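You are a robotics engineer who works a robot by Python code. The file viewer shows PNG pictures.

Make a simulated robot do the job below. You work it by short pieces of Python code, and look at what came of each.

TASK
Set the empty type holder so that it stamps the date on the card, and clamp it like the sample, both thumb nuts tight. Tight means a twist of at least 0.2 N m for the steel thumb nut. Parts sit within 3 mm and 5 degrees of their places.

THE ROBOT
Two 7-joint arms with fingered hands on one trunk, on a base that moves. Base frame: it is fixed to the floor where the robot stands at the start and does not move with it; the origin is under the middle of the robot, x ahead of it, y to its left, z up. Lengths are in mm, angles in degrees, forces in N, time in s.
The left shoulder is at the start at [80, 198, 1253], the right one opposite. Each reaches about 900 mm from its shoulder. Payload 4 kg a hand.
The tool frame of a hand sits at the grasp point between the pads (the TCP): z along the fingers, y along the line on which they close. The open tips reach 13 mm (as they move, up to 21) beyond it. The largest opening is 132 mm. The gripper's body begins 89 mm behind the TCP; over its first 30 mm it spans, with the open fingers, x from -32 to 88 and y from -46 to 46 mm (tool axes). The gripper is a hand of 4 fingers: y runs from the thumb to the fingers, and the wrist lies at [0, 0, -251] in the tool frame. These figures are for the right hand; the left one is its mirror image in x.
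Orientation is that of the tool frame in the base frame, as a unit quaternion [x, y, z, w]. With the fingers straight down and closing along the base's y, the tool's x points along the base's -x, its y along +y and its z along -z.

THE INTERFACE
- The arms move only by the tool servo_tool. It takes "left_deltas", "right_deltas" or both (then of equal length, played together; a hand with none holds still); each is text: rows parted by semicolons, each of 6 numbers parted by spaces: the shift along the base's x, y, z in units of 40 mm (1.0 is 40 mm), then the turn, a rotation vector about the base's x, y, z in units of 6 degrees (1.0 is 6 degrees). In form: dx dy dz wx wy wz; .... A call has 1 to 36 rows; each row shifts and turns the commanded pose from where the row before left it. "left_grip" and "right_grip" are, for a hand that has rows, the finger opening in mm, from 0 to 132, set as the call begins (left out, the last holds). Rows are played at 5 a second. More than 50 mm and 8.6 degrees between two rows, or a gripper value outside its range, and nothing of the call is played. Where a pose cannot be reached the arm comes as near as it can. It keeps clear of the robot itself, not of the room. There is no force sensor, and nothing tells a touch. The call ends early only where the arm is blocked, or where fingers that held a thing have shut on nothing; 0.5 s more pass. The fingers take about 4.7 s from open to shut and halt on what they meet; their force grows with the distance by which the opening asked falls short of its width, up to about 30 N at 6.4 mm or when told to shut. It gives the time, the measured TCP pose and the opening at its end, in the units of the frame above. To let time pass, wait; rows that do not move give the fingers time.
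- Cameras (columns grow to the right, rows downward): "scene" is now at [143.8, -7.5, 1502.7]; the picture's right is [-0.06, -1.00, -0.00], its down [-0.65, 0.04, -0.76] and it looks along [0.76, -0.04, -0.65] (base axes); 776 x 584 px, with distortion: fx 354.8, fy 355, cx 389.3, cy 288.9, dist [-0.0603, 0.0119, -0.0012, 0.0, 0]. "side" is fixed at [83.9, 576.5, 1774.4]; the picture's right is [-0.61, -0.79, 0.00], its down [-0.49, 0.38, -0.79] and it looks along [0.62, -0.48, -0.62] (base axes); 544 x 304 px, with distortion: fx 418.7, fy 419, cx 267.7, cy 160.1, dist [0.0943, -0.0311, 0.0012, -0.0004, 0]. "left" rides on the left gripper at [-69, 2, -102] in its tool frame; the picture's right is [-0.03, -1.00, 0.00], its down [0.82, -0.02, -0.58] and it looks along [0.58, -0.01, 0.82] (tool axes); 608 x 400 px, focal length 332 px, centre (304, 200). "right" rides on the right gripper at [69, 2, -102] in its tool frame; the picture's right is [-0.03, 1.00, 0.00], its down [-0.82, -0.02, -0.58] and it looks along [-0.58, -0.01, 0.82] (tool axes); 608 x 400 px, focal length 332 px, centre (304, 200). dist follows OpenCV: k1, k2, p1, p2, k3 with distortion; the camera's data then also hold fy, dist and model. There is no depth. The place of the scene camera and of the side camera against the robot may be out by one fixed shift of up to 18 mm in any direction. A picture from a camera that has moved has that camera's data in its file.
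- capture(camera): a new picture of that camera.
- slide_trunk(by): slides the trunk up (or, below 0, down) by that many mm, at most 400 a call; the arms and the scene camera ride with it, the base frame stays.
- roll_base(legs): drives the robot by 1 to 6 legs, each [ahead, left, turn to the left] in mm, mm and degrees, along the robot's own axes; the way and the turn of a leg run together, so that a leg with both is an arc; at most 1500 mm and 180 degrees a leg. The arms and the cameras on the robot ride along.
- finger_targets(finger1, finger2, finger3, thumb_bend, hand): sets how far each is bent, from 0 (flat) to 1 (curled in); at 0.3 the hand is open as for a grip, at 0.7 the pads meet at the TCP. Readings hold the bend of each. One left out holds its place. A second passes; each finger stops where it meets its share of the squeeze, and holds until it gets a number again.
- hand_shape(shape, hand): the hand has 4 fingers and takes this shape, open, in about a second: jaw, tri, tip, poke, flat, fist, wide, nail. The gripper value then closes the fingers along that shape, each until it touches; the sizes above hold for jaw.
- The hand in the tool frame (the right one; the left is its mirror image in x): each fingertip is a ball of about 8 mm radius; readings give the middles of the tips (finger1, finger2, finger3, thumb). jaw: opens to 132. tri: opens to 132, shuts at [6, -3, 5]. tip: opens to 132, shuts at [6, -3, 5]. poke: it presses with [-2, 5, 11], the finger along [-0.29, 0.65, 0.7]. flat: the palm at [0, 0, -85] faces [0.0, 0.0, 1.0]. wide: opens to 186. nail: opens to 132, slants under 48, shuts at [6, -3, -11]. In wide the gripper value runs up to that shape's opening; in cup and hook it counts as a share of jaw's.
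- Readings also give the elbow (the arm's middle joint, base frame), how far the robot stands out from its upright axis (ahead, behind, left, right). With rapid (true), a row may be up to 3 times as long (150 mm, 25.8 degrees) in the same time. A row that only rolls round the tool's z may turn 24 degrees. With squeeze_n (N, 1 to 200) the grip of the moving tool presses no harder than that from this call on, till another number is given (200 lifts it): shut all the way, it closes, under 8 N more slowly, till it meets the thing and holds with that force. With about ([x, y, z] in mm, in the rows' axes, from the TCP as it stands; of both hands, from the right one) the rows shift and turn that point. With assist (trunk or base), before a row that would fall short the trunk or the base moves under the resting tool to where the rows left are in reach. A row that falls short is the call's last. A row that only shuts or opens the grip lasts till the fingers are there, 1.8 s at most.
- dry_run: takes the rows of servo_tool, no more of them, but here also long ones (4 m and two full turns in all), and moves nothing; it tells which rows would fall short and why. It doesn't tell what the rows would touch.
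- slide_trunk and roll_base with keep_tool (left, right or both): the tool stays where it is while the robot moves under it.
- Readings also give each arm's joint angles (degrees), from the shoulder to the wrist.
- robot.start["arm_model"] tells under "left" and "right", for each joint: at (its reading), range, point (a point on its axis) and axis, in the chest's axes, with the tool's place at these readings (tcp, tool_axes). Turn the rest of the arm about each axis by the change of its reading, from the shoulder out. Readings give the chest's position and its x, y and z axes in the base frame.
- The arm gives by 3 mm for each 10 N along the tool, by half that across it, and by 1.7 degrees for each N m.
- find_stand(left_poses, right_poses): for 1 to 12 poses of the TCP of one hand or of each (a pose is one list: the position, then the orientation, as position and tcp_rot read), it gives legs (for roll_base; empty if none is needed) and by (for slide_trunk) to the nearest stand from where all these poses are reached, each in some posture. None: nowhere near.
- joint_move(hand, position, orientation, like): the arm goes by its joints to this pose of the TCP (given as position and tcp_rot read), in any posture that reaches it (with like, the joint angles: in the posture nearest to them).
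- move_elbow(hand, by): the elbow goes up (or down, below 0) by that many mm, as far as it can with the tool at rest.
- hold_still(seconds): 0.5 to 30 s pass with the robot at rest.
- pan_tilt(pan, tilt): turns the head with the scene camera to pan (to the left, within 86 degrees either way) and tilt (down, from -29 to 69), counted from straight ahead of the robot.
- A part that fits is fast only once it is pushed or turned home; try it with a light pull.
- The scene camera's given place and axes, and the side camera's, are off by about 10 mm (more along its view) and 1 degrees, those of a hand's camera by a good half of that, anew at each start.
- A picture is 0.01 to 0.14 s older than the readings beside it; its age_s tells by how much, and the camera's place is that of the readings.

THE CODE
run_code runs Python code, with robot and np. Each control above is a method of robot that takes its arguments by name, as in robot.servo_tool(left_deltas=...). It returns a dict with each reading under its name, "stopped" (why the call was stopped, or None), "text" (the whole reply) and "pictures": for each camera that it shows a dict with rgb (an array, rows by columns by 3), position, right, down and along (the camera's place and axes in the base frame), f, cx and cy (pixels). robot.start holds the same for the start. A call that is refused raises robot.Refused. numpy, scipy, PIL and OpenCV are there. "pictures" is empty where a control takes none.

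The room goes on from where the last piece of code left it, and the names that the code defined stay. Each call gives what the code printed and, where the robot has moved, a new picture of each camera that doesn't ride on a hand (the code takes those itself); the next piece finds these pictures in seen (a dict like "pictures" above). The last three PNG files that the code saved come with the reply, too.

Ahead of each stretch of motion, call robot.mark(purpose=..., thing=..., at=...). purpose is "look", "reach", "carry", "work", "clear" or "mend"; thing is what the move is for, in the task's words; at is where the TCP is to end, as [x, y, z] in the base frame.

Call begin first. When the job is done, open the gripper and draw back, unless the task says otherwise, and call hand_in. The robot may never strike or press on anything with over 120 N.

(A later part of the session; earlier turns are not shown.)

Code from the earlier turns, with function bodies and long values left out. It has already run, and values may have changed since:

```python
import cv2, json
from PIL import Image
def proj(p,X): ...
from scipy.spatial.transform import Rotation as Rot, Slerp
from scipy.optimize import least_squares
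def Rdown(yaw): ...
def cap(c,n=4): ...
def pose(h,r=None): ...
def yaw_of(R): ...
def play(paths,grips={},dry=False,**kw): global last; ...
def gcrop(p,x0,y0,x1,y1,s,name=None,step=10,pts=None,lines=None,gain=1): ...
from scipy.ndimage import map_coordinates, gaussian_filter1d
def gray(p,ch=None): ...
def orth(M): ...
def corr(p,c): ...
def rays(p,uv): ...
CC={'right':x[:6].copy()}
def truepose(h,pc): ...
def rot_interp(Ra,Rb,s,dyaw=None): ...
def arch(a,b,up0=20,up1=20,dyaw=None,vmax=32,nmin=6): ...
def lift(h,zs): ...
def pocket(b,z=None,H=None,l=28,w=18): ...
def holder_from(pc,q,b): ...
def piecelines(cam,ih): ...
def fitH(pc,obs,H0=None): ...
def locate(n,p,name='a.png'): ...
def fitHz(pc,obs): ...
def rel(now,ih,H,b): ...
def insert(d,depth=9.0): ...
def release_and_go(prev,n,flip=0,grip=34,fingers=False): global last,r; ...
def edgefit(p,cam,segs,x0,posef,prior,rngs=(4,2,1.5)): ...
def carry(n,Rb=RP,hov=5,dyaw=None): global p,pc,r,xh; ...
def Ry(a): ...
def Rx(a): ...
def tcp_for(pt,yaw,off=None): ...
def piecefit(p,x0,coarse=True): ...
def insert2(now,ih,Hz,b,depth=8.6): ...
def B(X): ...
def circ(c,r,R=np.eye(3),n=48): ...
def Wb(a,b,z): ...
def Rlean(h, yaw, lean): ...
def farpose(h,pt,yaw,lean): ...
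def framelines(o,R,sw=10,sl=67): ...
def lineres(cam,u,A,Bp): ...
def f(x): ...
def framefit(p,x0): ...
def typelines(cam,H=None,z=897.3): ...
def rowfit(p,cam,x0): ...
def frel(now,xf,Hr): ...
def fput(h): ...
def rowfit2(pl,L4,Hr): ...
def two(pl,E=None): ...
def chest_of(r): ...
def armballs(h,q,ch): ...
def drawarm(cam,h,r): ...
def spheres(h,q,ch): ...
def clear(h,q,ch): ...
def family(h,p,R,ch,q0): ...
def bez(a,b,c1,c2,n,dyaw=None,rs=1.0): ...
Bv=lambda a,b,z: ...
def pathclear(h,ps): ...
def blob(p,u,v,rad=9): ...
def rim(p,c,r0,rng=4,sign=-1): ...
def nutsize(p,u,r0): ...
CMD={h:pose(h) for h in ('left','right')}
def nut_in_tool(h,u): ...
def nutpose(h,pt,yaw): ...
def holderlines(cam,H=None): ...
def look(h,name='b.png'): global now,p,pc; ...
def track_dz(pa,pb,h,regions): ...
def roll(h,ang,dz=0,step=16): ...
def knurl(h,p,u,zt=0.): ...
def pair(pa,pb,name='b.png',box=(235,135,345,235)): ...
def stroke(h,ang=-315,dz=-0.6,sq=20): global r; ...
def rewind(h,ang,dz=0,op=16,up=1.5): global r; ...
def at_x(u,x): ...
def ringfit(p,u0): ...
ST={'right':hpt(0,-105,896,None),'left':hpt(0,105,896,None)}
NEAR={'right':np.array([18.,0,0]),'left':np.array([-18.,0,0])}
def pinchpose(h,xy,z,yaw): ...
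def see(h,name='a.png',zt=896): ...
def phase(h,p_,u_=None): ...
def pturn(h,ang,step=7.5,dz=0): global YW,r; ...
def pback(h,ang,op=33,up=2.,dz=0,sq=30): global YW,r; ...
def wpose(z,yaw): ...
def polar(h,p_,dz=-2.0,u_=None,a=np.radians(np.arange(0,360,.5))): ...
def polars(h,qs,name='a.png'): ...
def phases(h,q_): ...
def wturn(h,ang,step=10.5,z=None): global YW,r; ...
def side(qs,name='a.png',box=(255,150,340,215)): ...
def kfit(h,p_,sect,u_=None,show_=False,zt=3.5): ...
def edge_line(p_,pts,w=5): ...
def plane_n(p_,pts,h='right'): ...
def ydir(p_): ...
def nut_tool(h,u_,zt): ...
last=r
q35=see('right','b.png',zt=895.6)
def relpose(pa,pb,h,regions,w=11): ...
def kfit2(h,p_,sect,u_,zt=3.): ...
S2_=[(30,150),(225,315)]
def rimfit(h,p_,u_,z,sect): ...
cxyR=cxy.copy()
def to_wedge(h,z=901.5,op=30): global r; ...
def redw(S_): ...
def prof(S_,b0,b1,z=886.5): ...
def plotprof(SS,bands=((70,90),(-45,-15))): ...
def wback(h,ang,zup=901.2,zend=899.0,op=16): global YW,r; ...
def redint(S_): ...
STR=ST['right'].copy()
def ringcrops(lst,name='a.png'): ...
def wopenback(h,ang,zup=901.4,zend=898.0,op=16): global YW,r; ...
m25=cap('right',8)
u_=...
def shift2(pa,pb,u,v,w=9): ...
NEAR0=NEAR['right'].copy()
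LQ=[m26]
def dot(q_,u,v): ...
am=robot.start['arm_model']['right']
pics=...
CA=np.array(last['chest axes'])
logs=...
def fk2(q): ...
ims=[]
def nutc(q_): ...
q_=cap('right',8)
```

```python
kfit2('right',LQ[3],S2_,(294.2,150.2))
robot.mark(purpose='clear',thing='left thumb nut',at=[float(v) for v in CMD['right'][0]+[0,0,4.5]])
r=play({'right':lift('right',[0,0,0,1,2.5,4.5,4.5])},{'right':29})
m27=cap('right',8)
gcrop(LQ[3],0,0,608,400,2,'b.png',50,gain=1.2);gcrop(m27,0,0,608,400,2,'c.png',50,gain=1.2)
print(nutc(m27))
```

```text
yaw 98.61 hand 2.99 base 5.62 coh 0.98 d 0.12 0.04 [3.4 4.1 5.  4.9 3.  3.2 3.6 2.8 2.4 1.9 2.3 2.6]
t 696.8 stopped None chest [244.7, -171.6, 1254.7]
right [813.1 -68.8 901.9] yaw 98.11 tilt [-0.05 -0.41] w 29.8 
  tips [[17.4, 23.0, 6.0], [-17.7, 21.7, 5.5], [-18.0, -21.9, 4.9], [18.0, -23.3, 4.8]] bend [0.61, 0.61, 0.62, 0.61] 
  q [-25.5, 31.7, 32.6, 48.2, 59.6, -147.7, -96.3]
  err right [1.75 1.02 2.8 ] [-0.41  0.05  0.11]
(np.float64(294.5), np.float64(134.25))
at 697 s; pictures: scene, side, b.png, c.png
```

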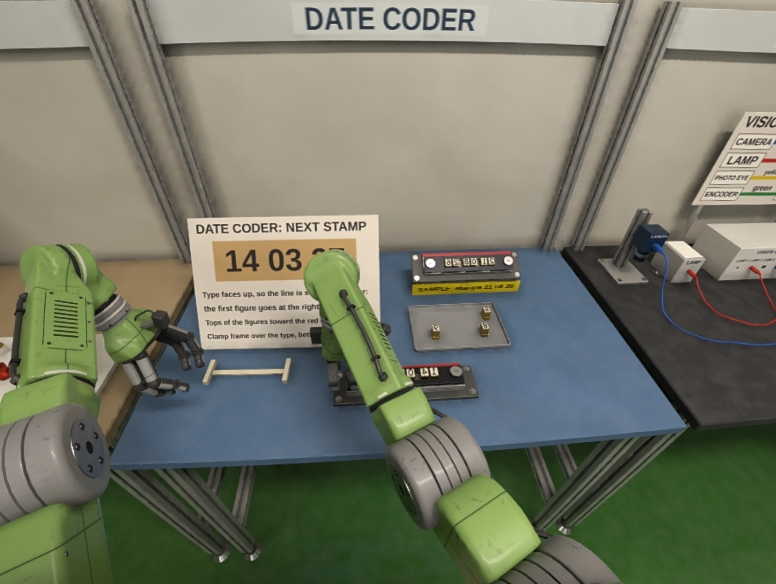

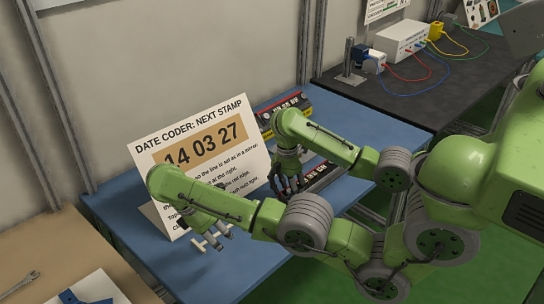

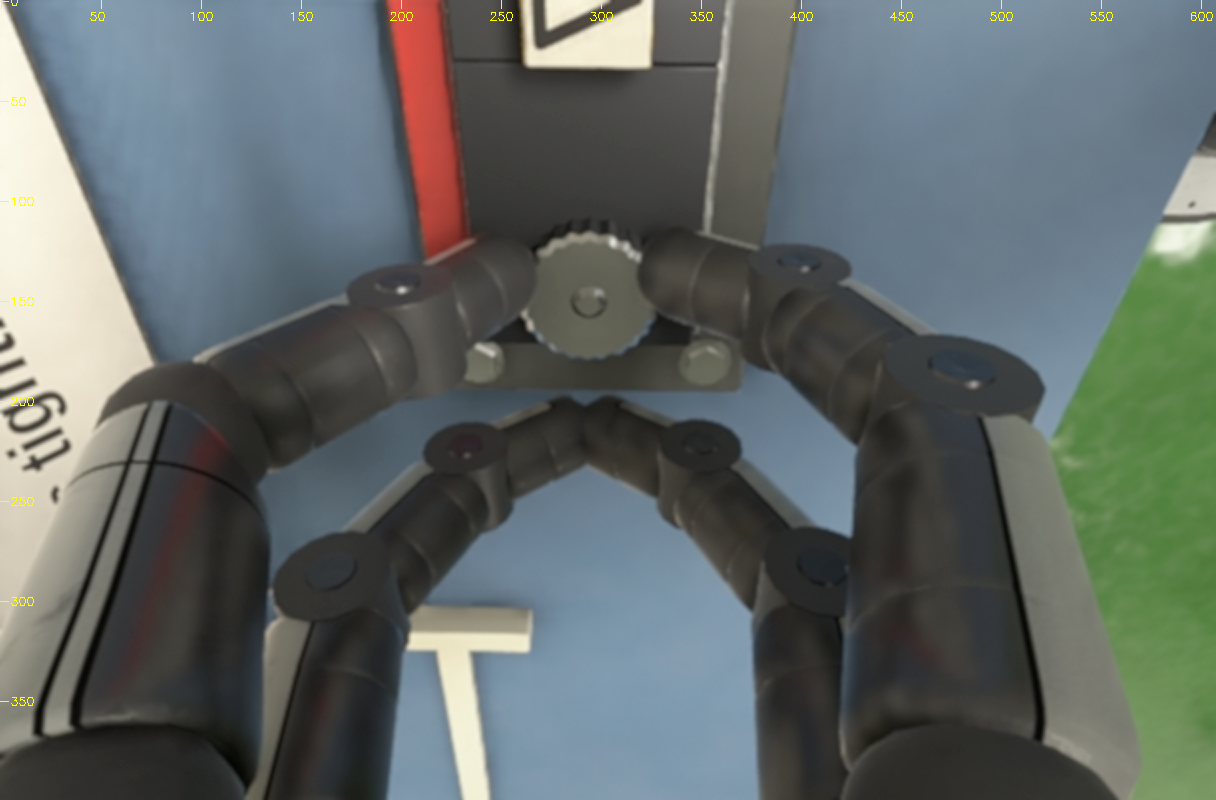

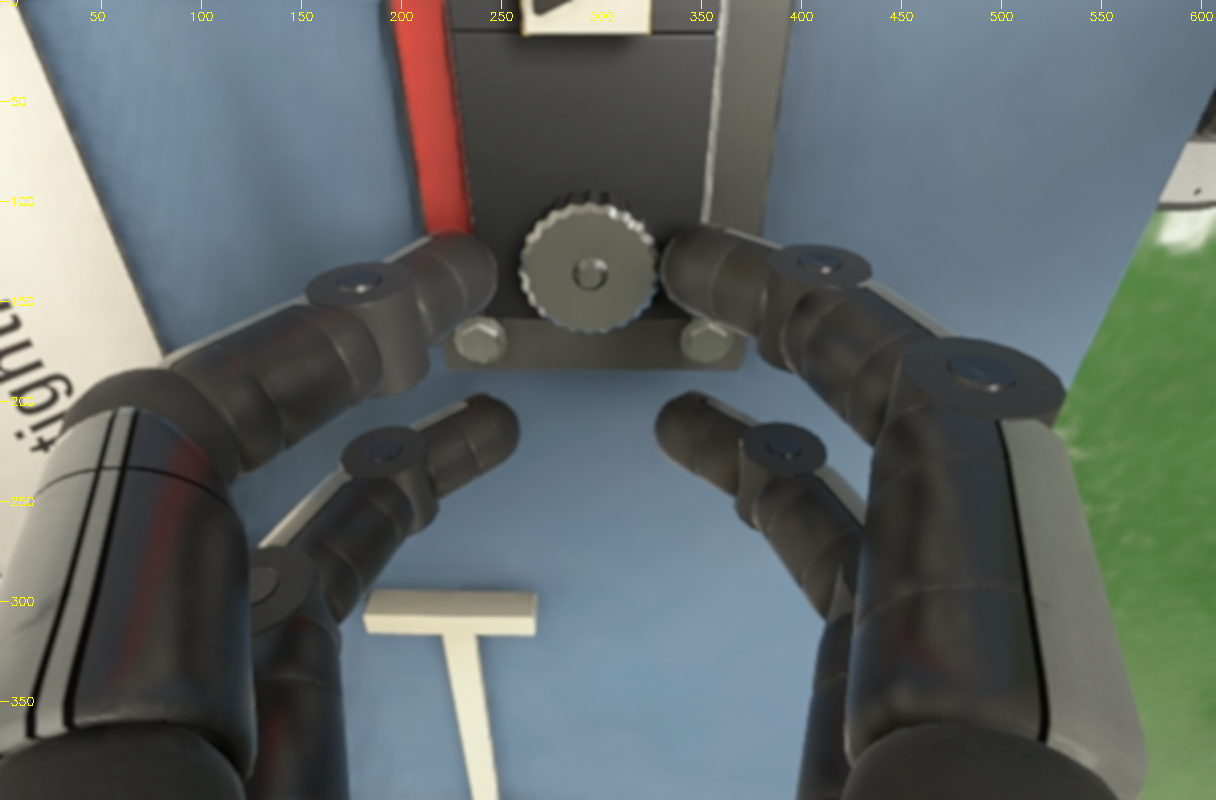

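```python
def relpose2(pa,pb,h,regions,x0,w=11):
    ca=corr(pa,CC[h]);ga=cv2.GaussianBlur(gray(pa).astype(np.float32),(0,0),1.);gb=cv2.GaussianBlur(gray(pb).astype(np.float32),(0,0),1.)
    ta=truepose(h,ca);n0=ta[0];Y,X=np.mgrid[-w:w+1,-w:w+1];PP=[];TT=[]
    for (u,v,z) in regions:
        uv=np.stack([(X+u).ravel(),(Y+v).ravel()],1).astype(float);d=rays(ca,uv);PP.append(ca['position']+d*((z-ca['position'][2])/d[:,2])[:,None]);TT.append(uv)
    x=np.array(x0,float)
    for sg in (2,0):
        a_=cv2.GaussianBlur(ga,(0,0),sg) if sg else ga;b_=cv2.GaussianBlur(gb,(0,0),sg) if sg else gb
        def f_(x):
            o=[]
            for P_,uv in zip(PP,TT):
                Xi=(P_-n0-x[:3])@Rot.from_rotvec(np.radians(x[3:])).as_matrix()+n0
                A=map_coordinates(a_,uv.T[::-1],order=1,mode='nearest',output=float);Bq=map_coordinates(b_,proj(ca,Xi).T[::-1],order=1,mode='nearest',output=float)
                o.append((A-A.mean())/A.std()-(Bq-Bq.mean())/Bq.std())
            return np.r_[np.concatenate(o),(x[3:]-x0[3:])*(1 if sg else .05)]
        s_=least_squares(f_,x+1e-3,loss='soft_l1',f_scale=.2);x=s_.x
    print('moved',x.round(3),'tool',(ta[1].T@x[:3]).round(2),(ta[1].T@x[3:]).round(2),'per region',np.sqrt((s_.fun[:-3].reshape(len(regions),-1)**2).mean(1)).round(2));return x
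reg=[(264,32,897),(324,32,897),(226,32,886),(359,32,886),(205,80,880),(388,70,866),(255,312,868),(235,360,868),(590,100,855),(20,45,862),(60,140,862)]
x_=relpose2(LQ[3],m27,'right',reg,np.array([0,4,3.5,.3,0,-.5]))
x_=relpose2(LQ[3],m27,'right',reg[:8],np.array([0,4,3.5,.3,0,-.5]))
kfit2('right',m27,S2_,(294.6,136),6.)
gcrop(cap('scene',8),325,350,490,405,8,'a.png',gain=1.4)
```

```text
moved [-0.17  4.13  3.04  0.21 -0.08 -0.59] tool [-4.07 -0.45 -3.09] [ 0.1  -0.19  0.59] per region [0.08 0.09 0.08 0.16 0.1  0.16 0.09 0.04 0.85 0.05 0.05]
moved [-0.17  4.13  3.07  0.19 -0.09 -0.59] tool [-4.07 -0.45 -3.12] [ 0.11 -0.18  0.59] per region [0.08 0.09 0.08 0.16 0.1  0.16 0.09 0.04]
yaw 98.08 hand 1.91 base 6.17 coh 0.99 d 0.08 0.04 [1.9 1.9 2.9 3.2 2.3 1.7 2.  1.5 1.5 1.2 1.7 2.2]
at 697 s; pictures: a.png
```

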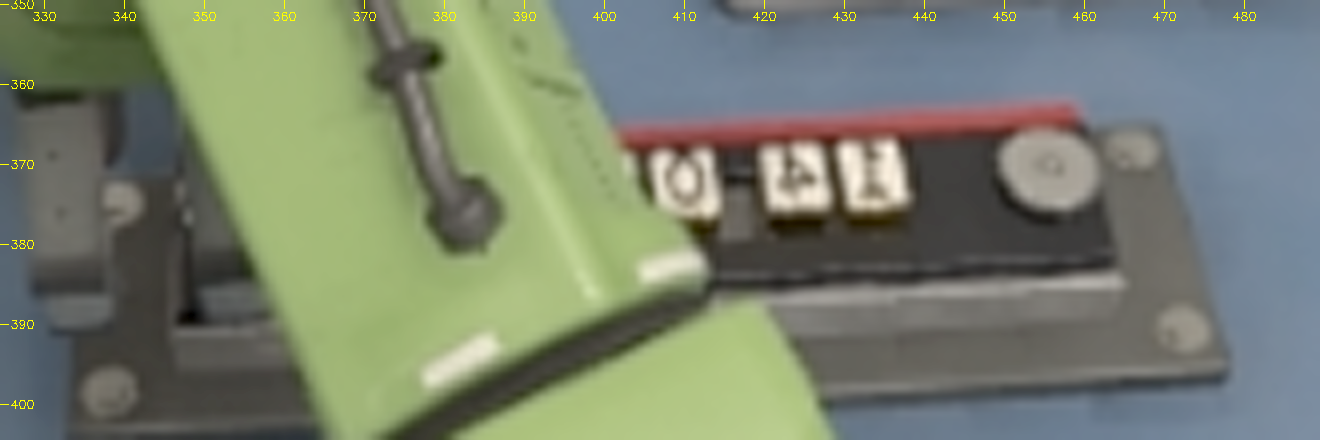

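```python
NEAR['right']=NEAR0+[0,0.5,0];ST['right']=STR.copy();cxy=cxyR+[0.4,-0.2]
a=CMD['right'];b=pinchpose('right',cxy,909,-45)
n=20;P=[]
for i in range(1,n+1):
    s=i/n;e=0.3*s+0.7*(3*s*s-2*s**3)
    pos=(1-e)**3*a[0]+3*e*(1-e)**2*(a[0]+[0,0,55])+3*e*e*(1-e)*(b[0]+[0,0,40])+e**3*b[0]
    f=np.clip((i-1.5)/(n-2),0,1)
    P.append((pos,Rdown(98-143*f)))
for p_,R_ in P: print((p_+R_@NEAR['right']).round(1),round(yaw_of(R_),1))
play({'right':P},dry=True)
```

```text
[813.4 -88.  902.3] 98.0
[812.4 -89.5 906.8] 94.0
[810.5 -92.9 912.2] 86.1
[809.1 -98.9 917.9] 78.1
[ 808.4 -108.   923.6] 70.2
[ 808.4 -120.5  928.8] 62.2
[ 809.2 -136.5  933.2] 54.3
[ 810.8 -155.3  936.6] 46.4
[ 813.  -176.1  938.8] 38.4
[ 815.7 -198.   939.7] 30.5
[ 818.7 -219.8  939.3] 22.5
[ 821.8 -240.2  937.7] 14.6
[ 824.8 -258.2  935. ] 6.6
[ 827.7 -273.   931.5] -1.3
[ 830.3 -284.1  927.4] -9.2
[ 832.6 -291.6  923. ] -17.2
[ 834.6 -295.6  918.7] -25.1
[ 836.5 -296.9  914.7] -33.1
[ 838.3 -296.4  911.4] -41.0
[ 839.2 -295.8  909. ] -45.0
every row is in reach
right fingertips at the last pose, as now bent (base frame): [[855.0, -279.0, 906.0], [880.0, -305.0, 907.0], [849.0, -336.0, 907.0], [823.0, -312.0, 907.0]]
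at 697 s; pictures: scene, side
```

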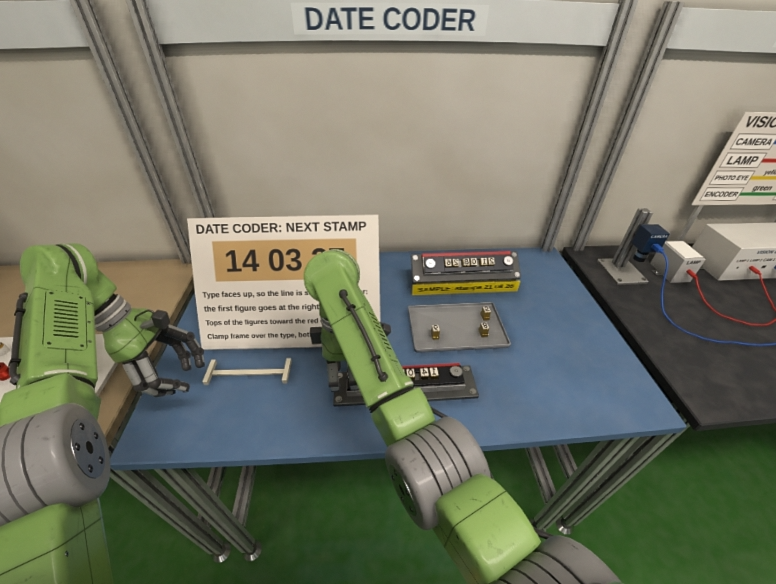

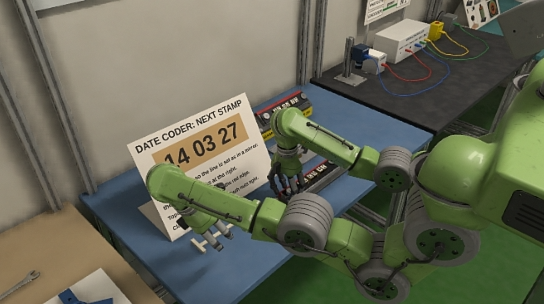

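```python
a0=a[0]+a[1]@NEAR['right'];b0=np.r_[cxy,909.];P=[]
for i in range(1,n+1):
    s=i/n;e=0.3*s+0.7*(3*s*s-2*s**3)
    pos=(1-e)**3*a0+3*e*(1-e)**2*(a0+[0,0,60])+3*e*e*(1-e)*(b0+[0,0,40])+e**3*b0
    f=np.clip((i-1.5)/(n-2),0,1)
    P.append(pinchpose('right',pos[:2],pos[2],98-143*f))
robot.mark(purpose='reach',thing='right thumb nut',at=[float(v) for v in pinchpose('right',cxy,899,-45)[0]])
r=play({'right':P});YW=-45.
m28=see('right','a.png',896.5)
```

```text
t 701.8 stopped None chest [243.9, -172.6, 1254.8]
right [ 851.4 -307.6  912. ] yaw -44.67 tilt [-0.19  0.45] w 29.0 
  tips [[17.4, 23.0, 6.0], [-17.7, 21.7, 5.5], [-18.0, -21.9, 4.9], [18.2, -22.3, 4.8]] bend [0.61, 0.61, 0.62, 0.61] 
  q [0.7, 13.0, 71.0, 23.3, 52.1, -136.9, 12.2]
  err right [-0.17  1.28  3.  ] [0.45 0.19 0.33]
true tcp [ 850.53 -307.04  912.43] yaw -44.70 pinch-stud [-0.36  0.89 15.25] pred px [291.17 127.25]
balls z [np.float64(906.5), np.float64(906.8), np.float64(907.4), np.float64(907.8)]
ring [290.74 126.63   7.68   0.17  -0.48   6.36   1.03] 6.0 -> [-0.09 -0.19 -0.8 ]
at 702 s; pictures: scene, side, a.png
```

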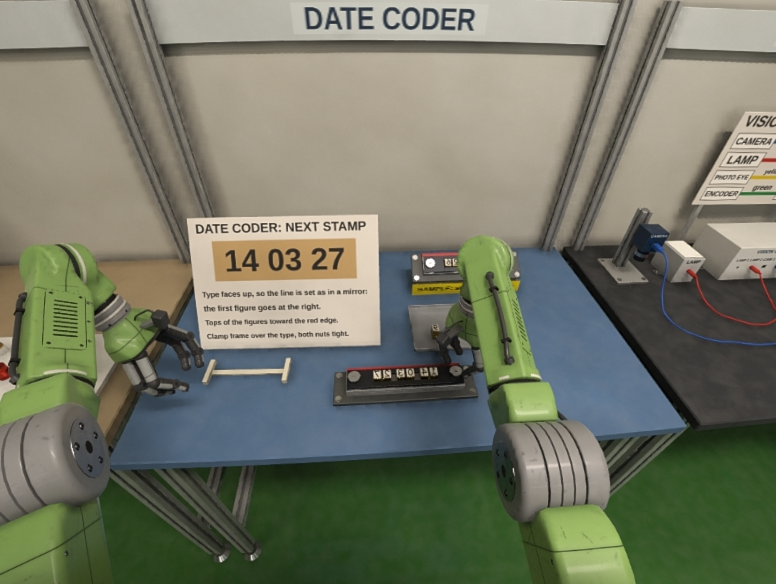

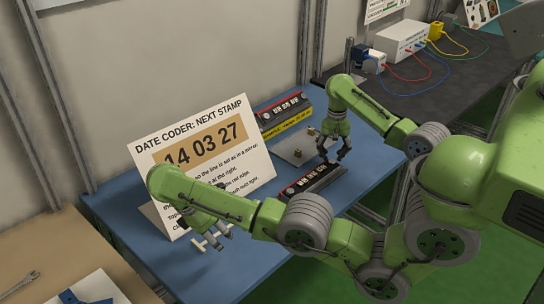

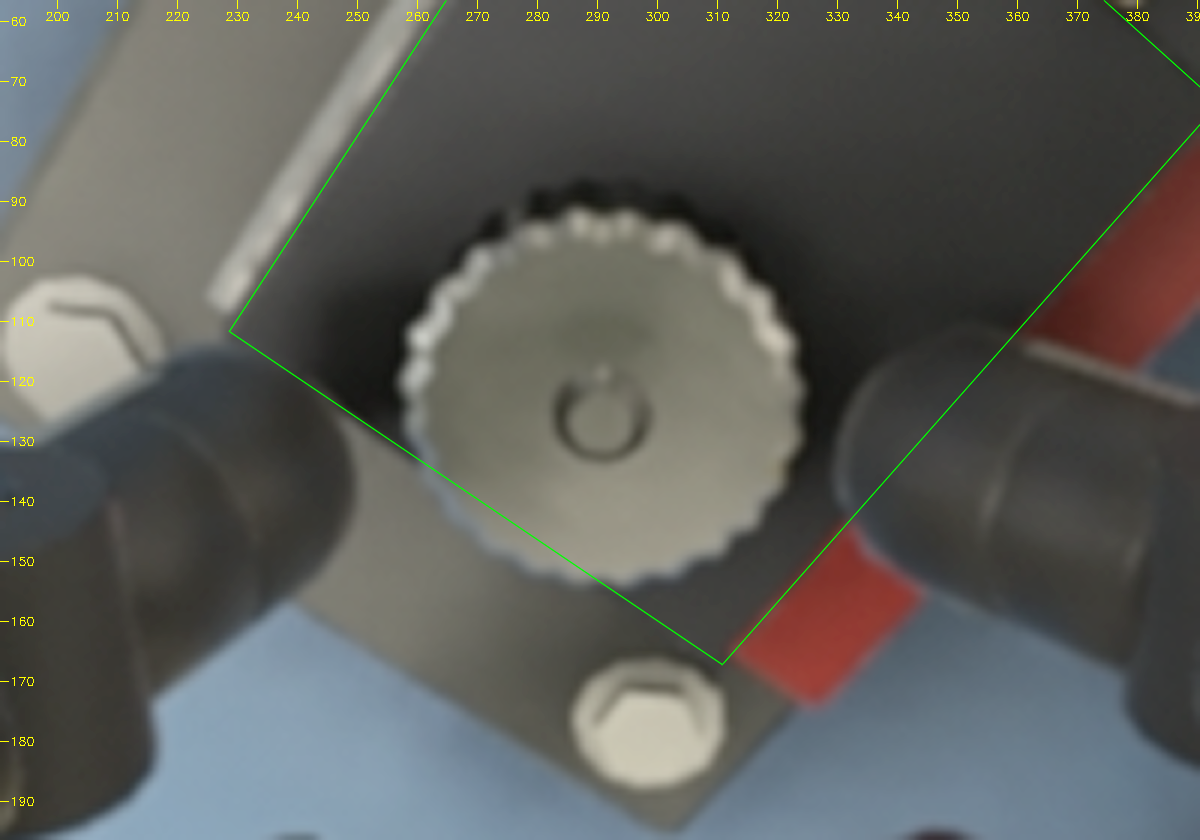

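```python
S_=cap('scene',8);gcrop(S_,325,350,490,405,8,'b.png',gain=1.4);print('red',redint(S_))
cxy=cxy+[0.27,-1.0]
r=play({'right':[pinchpose('right',cxy,z_,YW) for z_ in (906,902,898.5,896.7)]})
m29=cap('right',8);c29=nutc(m29);print(c29)
assert abs(c29[0]-291.5)<3.5 and 132<c29[1]<141 and pose('right')[0][2]<901
robot.mark(purpose='work',thing='right thumb nut',at=[float(v) for v in pinchpose('right',cxy,899,-120)[0]])
r=play({'right':[pinchpose('right',cxy,895.6,YW)]*8},{'right':0})
RQ=[cap('right',8)];u_=nutc(RQ[0]);print(u_,dot(RQ[0],198,144))
kfit2('right',RQ[0],S2_,(u_[0],u_[1]+2))
side([m29,RQ[0]],'a.png',(235,85,350,190))
```

```text
red 1.403
t 703.0 stopped None chest [243.9, -172.6, 1254.8]
right [ 850.9 -307.7  901.1] yaw -44.67 tilt [-0.19  0.45] w 29.0 
  tips [[17.4, 23.0, 6.0], [-17.7, 21.7, 5.5], [-18.0, -21.9, 4.9], [18.2, -22.3, 4.8]] bend [0.61, 0.61, 0.62, 0.61] 
  q [0.7, 12.2, 69.8, 24.4, 50.9, -135.2, 11.0]
  err right [-0.94  2.18  4.4 ] [0.45 0.19 0.33]
(np.float64(291.5), np.float64(136.0))
Traceback (most recent call last):
  File "code189", line 5, in <module>
    assert abs(c29[0]-291.5)<3.5 and 132<c29[1]<141 and pose('right')[0][2]<901
           ^^^^^^^^^^^^^^^^^^^^^^^^^^^^^^^^^^^^^^^^^^^^^^^^^^^^^^^^^^^^^^^^^^^^
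AssertionError
at 703 s; pictures: scene, side, b.png
```

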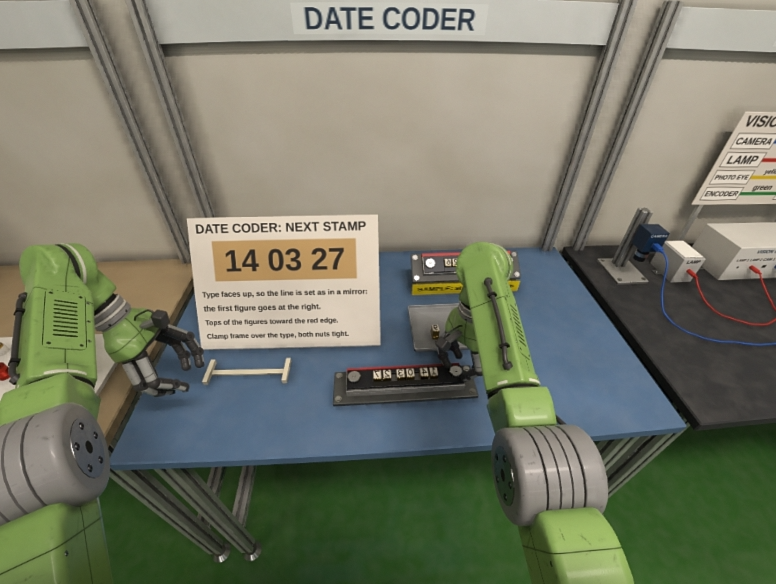

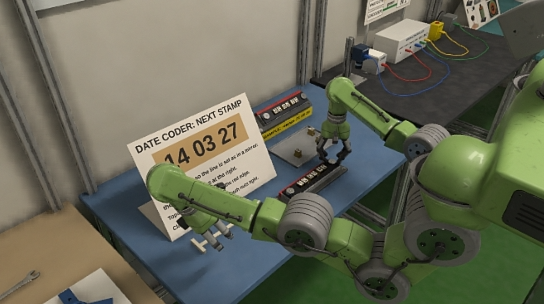

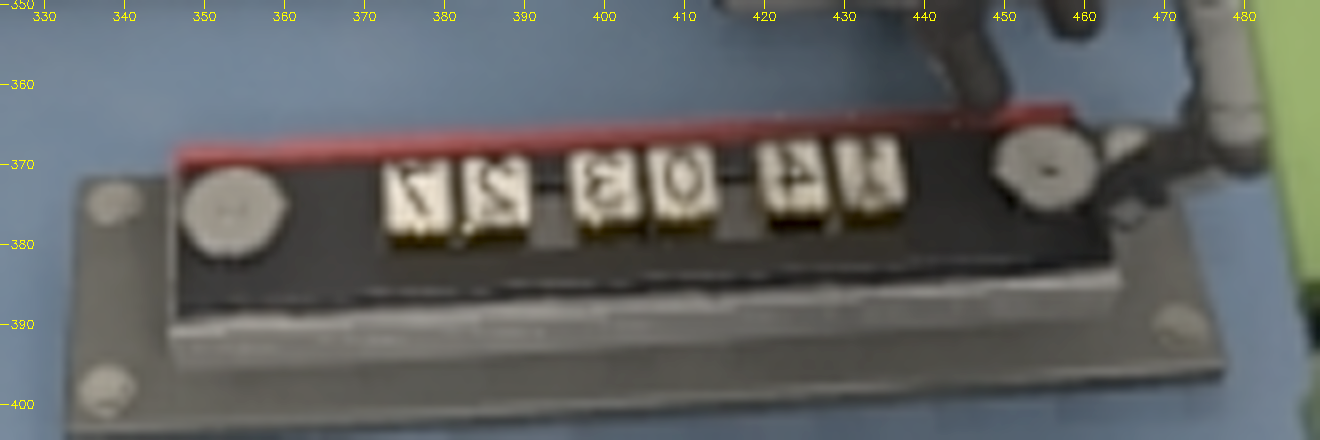

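```python
for nm in ['m28','m29','q35','q36','q41','q42','q51','q51b','m25','m26']:
    q_=globals()[nm];print(nm,truepose('right',corr(q_,CC['right']))[0],nutc(q_))
gcrop(m28,0,0,608,400,2,'b.png',50,gain=1.2);gcrop(m29,0,0,608,400,2,'c.png',50,gain=1.2)
side([m29,m25,q35],'a.png',(235,85,350,190))
```

```text
m28 [ 850.53 -307.04  912.43] (np.float64(285.5), np.float64(128.0))
m29 [ 850.79 -308.49  901.38] (np.float64(291.5), np.float64(136.0))
q35 [ 831.06 -310.71  898.63] (np.float64(291.0), np.float64(136.75))
q36 [ 831.17 -309.5   898.26] (np.float64(291.0), np.float64(141.0))
q41 [ 831.47 -311.76  899.88] (np.float64(289.5), np.float64(135.25))
q42 [ 827.01 -308.3   898.37] (np.float64(290.5), np.float64(137.25))
q51 [ 829.2  -309.2   899.68] (np.float64(291.5), np.float64(135.25))
q51b [ 829.06 -308.94  897.76] (np.float64(293.5), np.float64(139.5))
m25 [801.12 -74.15 900.45] (np.float64(290.0), np.float64(136.75))
m26 [800.3  -73.21 898.65] (np.float64(292.0), np.float64(136.0))
at 703 s; pictures: b.png, c.png, a.png
```

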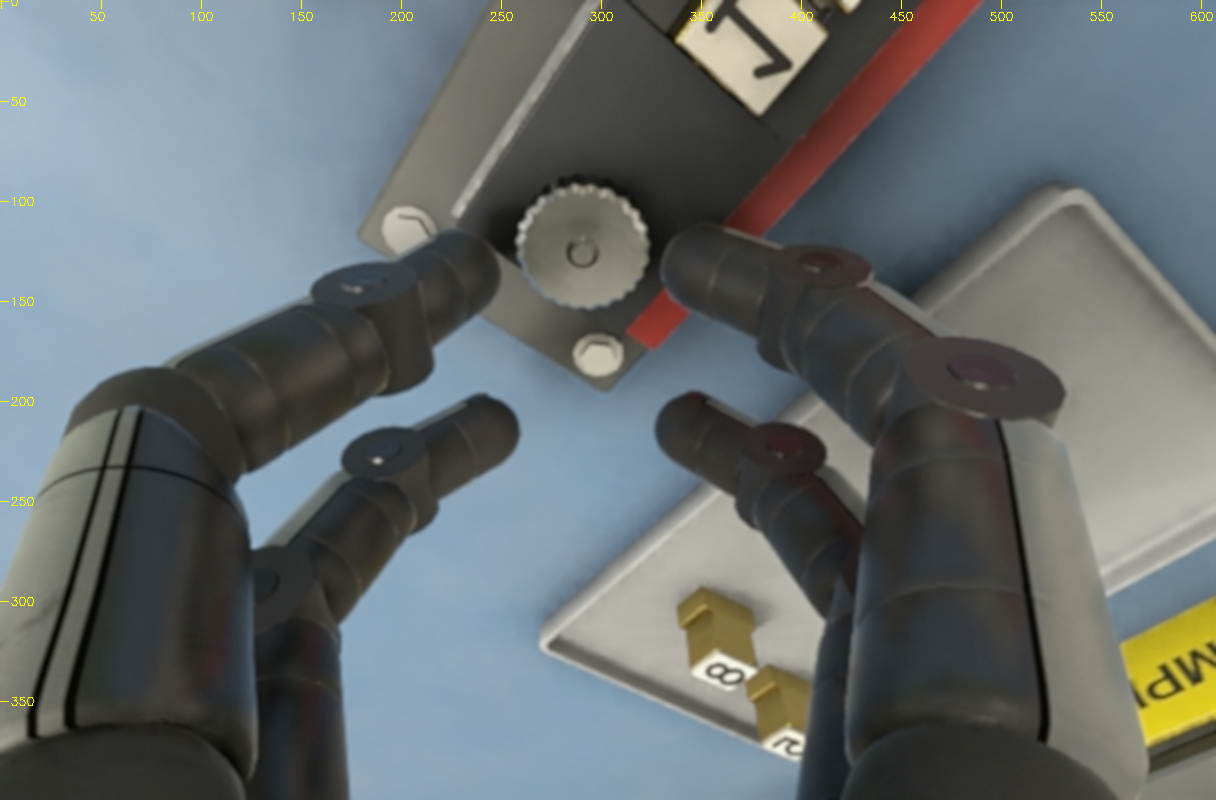

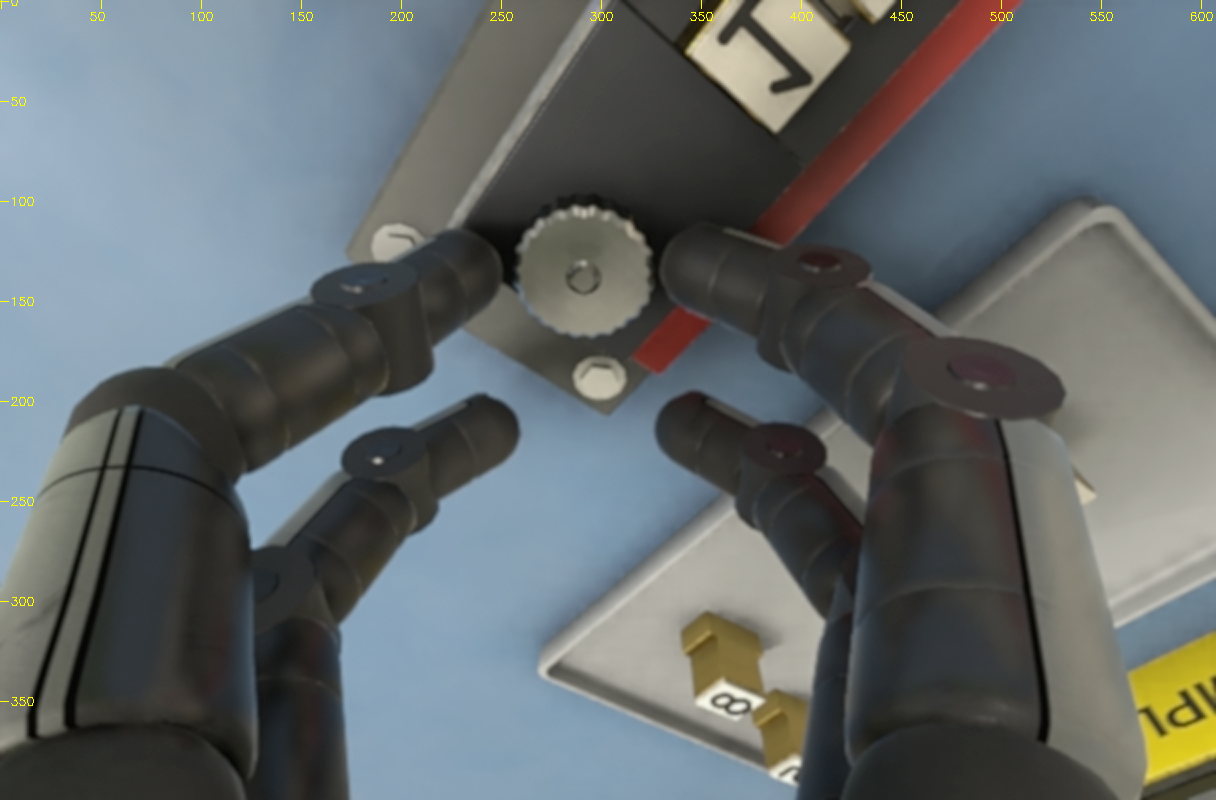

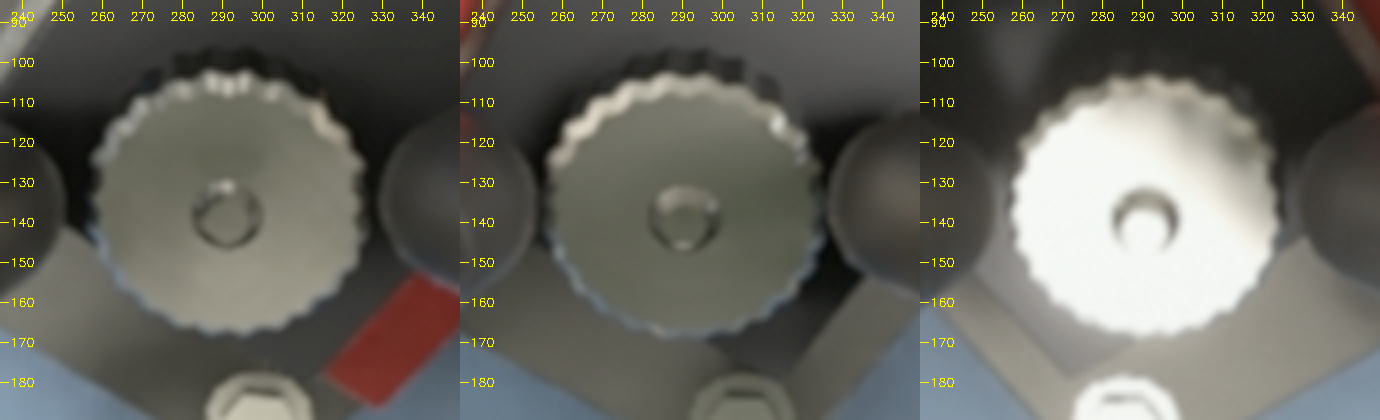

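```python
robot.mark(purpose='work',thing='right thumb nut',at=[float(v) for v in pinchpose('right',cxy,899,-120)[0]])
cxy=cxy+[0.35,-0.35]
r=play({'right':[pinchpose('right',cxy,895.1,YW)]*8},{'right':0})
RQ=[cap('right',8)];u_=nutc(RQ[0]);print(u_,dot(RQ[0],198,144))
kfit2('right',m29,S2_,(291.3,138))
kfit2('right',RQ[0],S2_,(u_[0],u_[1]+2))
side([m29,RQ[0]],'a.png',(235,85,350,190))
```

```text
t 704.8 stopped None chest [244.1, -172.4, 1254.8]
right [ 852.3 -307.4  899. ] yaw -44.82 tilt [-0.19  0.45] w 16.5 
  tips [[18.7, 17.5, 4.4], [-18.0, 5.0, 2.5], [-18.0, -4.2, 3.0], [17.6, -17.9, 3.9]] bend [0.65, 0.72, 0.72, 0.63] 
  q [0.8, 12.4, 69.3, 24.4, 50.7, -134.9, 10.9]
  err right [0.11 2.83 3.9 ] [0.45 0.19 0.18]
(np.float64(289.0), np.float64(135.5)) [198.49 143.19]
yaw -44.72 hand 9.71 base 5.57 coh 0.99 d -0.04 0.12 [10.6  9.8  9.4  9.5  9.   9.2  9.6  9.9  9.9 10.   9.9 10.1]
yaw -44.73 hand 9.28 base 5.99 coh 0.99 d 0.12 0.16 [10.  10.  10.5 10.4  9.5  9.2  8.6  8.3  8.6  8.9  8.6  9. ]
at 705 s; pictures: scene, side, a.png
```

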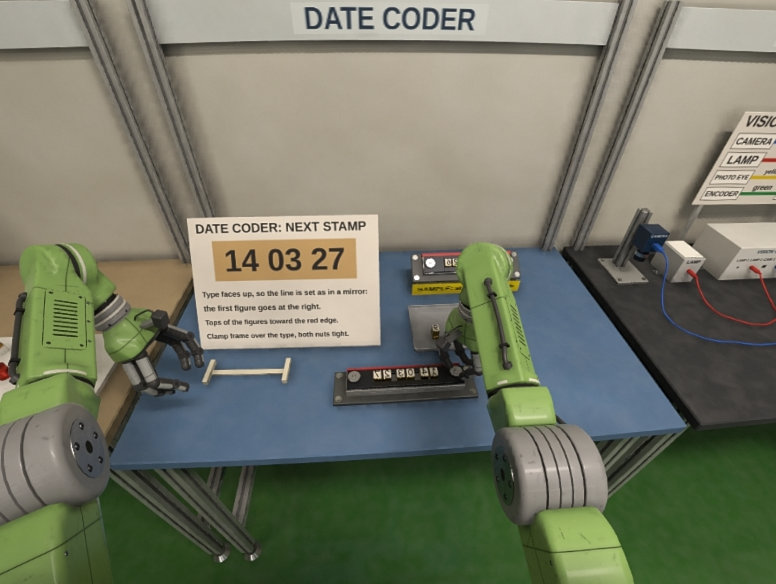

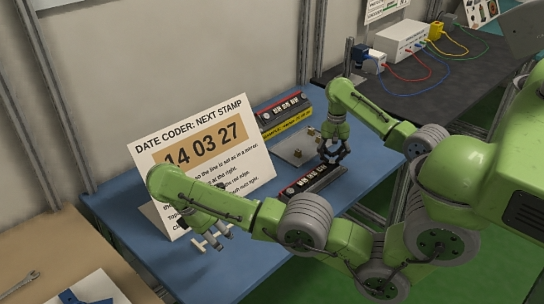

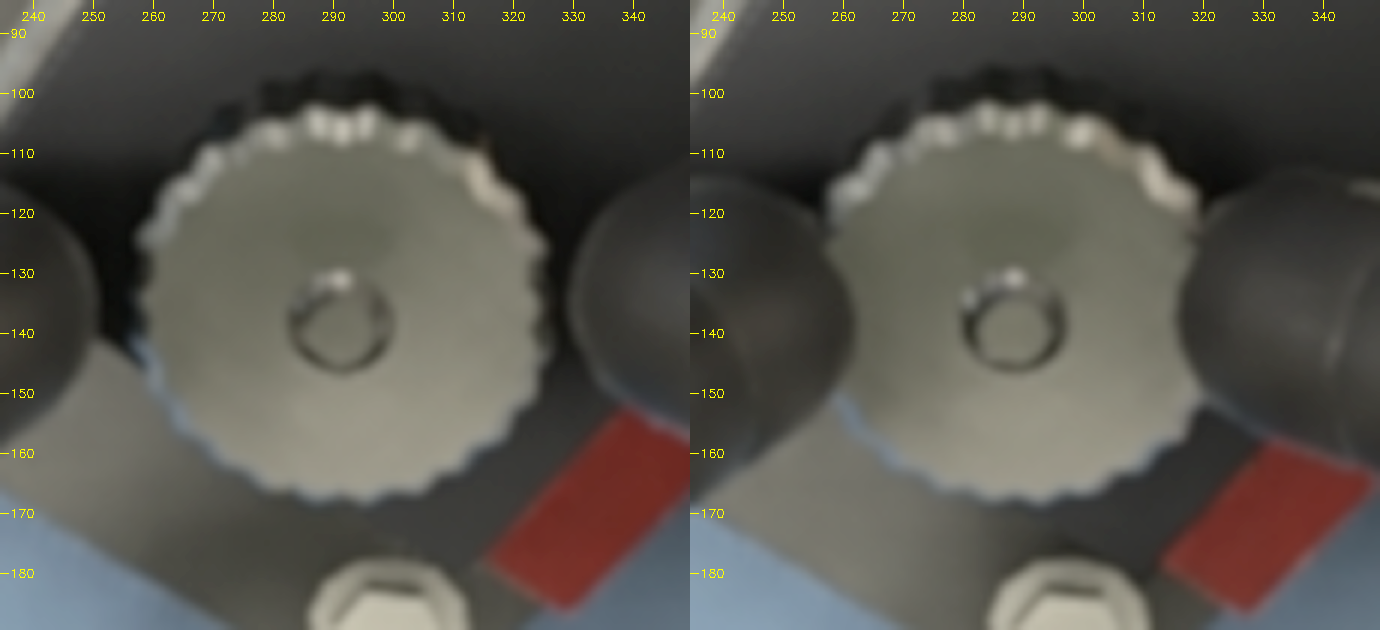

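```python
NEAR['right']=NEAR0+[0,-0.6,0]
def rstep(ang,step=5.5):
    pturn('right',ang,step)
    q_=cap('right',8);RQ.append(q_);u_=nutc(q_);print('YW',YW,'nut',u_,'thumb dot',dot(q_,197,144))
    kfit2('right',q_,S2_,(u_[0],u_[1]+2))
    side(RQ[-3:],'a.png',(235,85,350,190))
rstep(-22)
```

```text
t 706.1 stopped None chest [243.0, -172.1, 1254.2]
right [ 846.8 -311.5  898.7] yaw -66.59 tilt [0.13 0.19] w 16.6 
  tips [[17.8, 15.3, 3.9], [-18.0, 5.0, 2.5], [-18.0, -4.2, 3.0], [16.8, -18.1, 4.3]] bend [0.66, 0.72, 0.72, 0.63] 
  q [1.1, 10.1, 74.2, 20.6, 48.5, -132.0, 30.3]
  err right [-0.61  1.98  3.6 ] [ 0.19 -0.13  0.41]
YW -67.0 nut (np.float64(288.5), np.float64(136.0)) thumb dot [197.67 145.06]
yaw -66.61 hand 11.43 base 11.96 coh 0.99 d 0.24 0.20 [12.8 12.8 12.7 12.9 12.4 11.7 10.7 10.3 10.4 10.2 10.5 10.8]
at 706 s; pictures: scene, side, a.png
```

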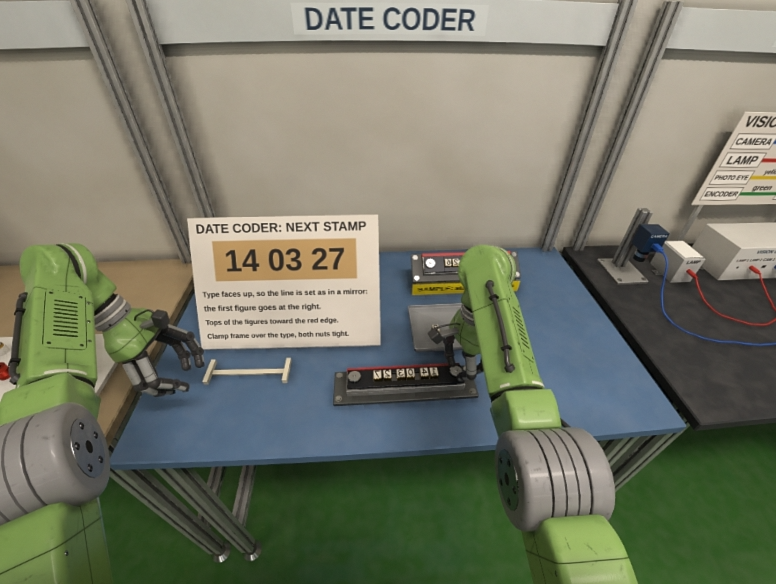

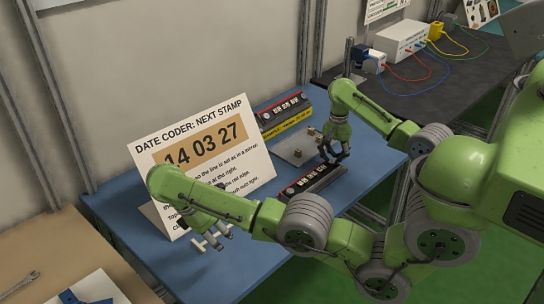

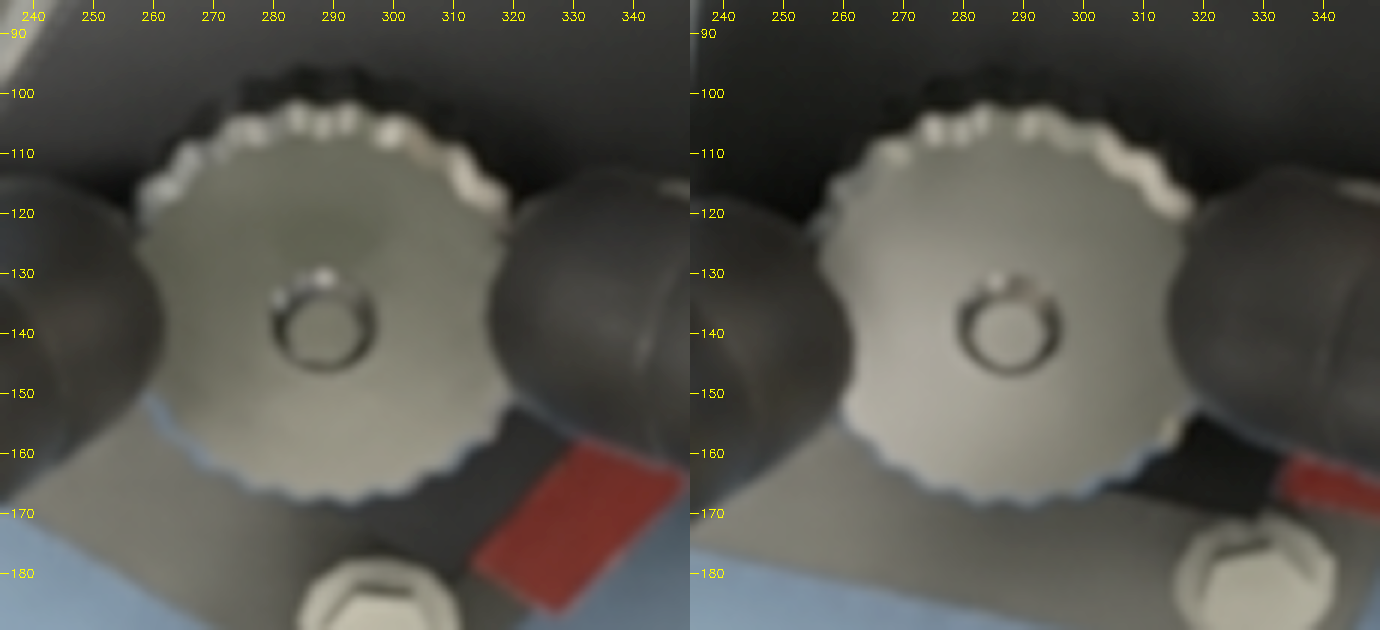

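```python
rstep(-11)
Image.fromarray(np.vstack([gcrop(q_,160,95,450,195,4,None,gain=1.6) for q_ in RQ])).save('b.png')
```

```text
t 707.0 stopped None chest [243.1, -172.0, 1254.2]
right [ 844.1 -312.4  898.2] yaw -77.41 tilt [-0.18  0.14] w 16.6 
  tips [[17.8, 15.3, 3.9], [-18.0, 5.0, 2.5], [-18.0, -4.2, 3.0], [16.8, -18.1, 4.3]] bend [0.66, 0.72, 0.72, 0.63] 
  q [1.3, 9.3, 76.6, 18.1, 47.9, -131.0, 40.5]
  err right [-0.05  2.23  3.1 ] [0.14 0.18 0.59]
YW -78.0 nut (np.float64(289.0), np.float64(135.75)) thumb dot [197.83 145.28]
yaw -77.52 hand 8.97 base 3.52 coh 0.99 d 0.48 0.16 [10.9 11.3 11.8 11.8 11.4 10.3  9.   7.9  6.8  6.9  6.8  7.2]
at 707 s; pictures: scene, side, a.png, b.png
```

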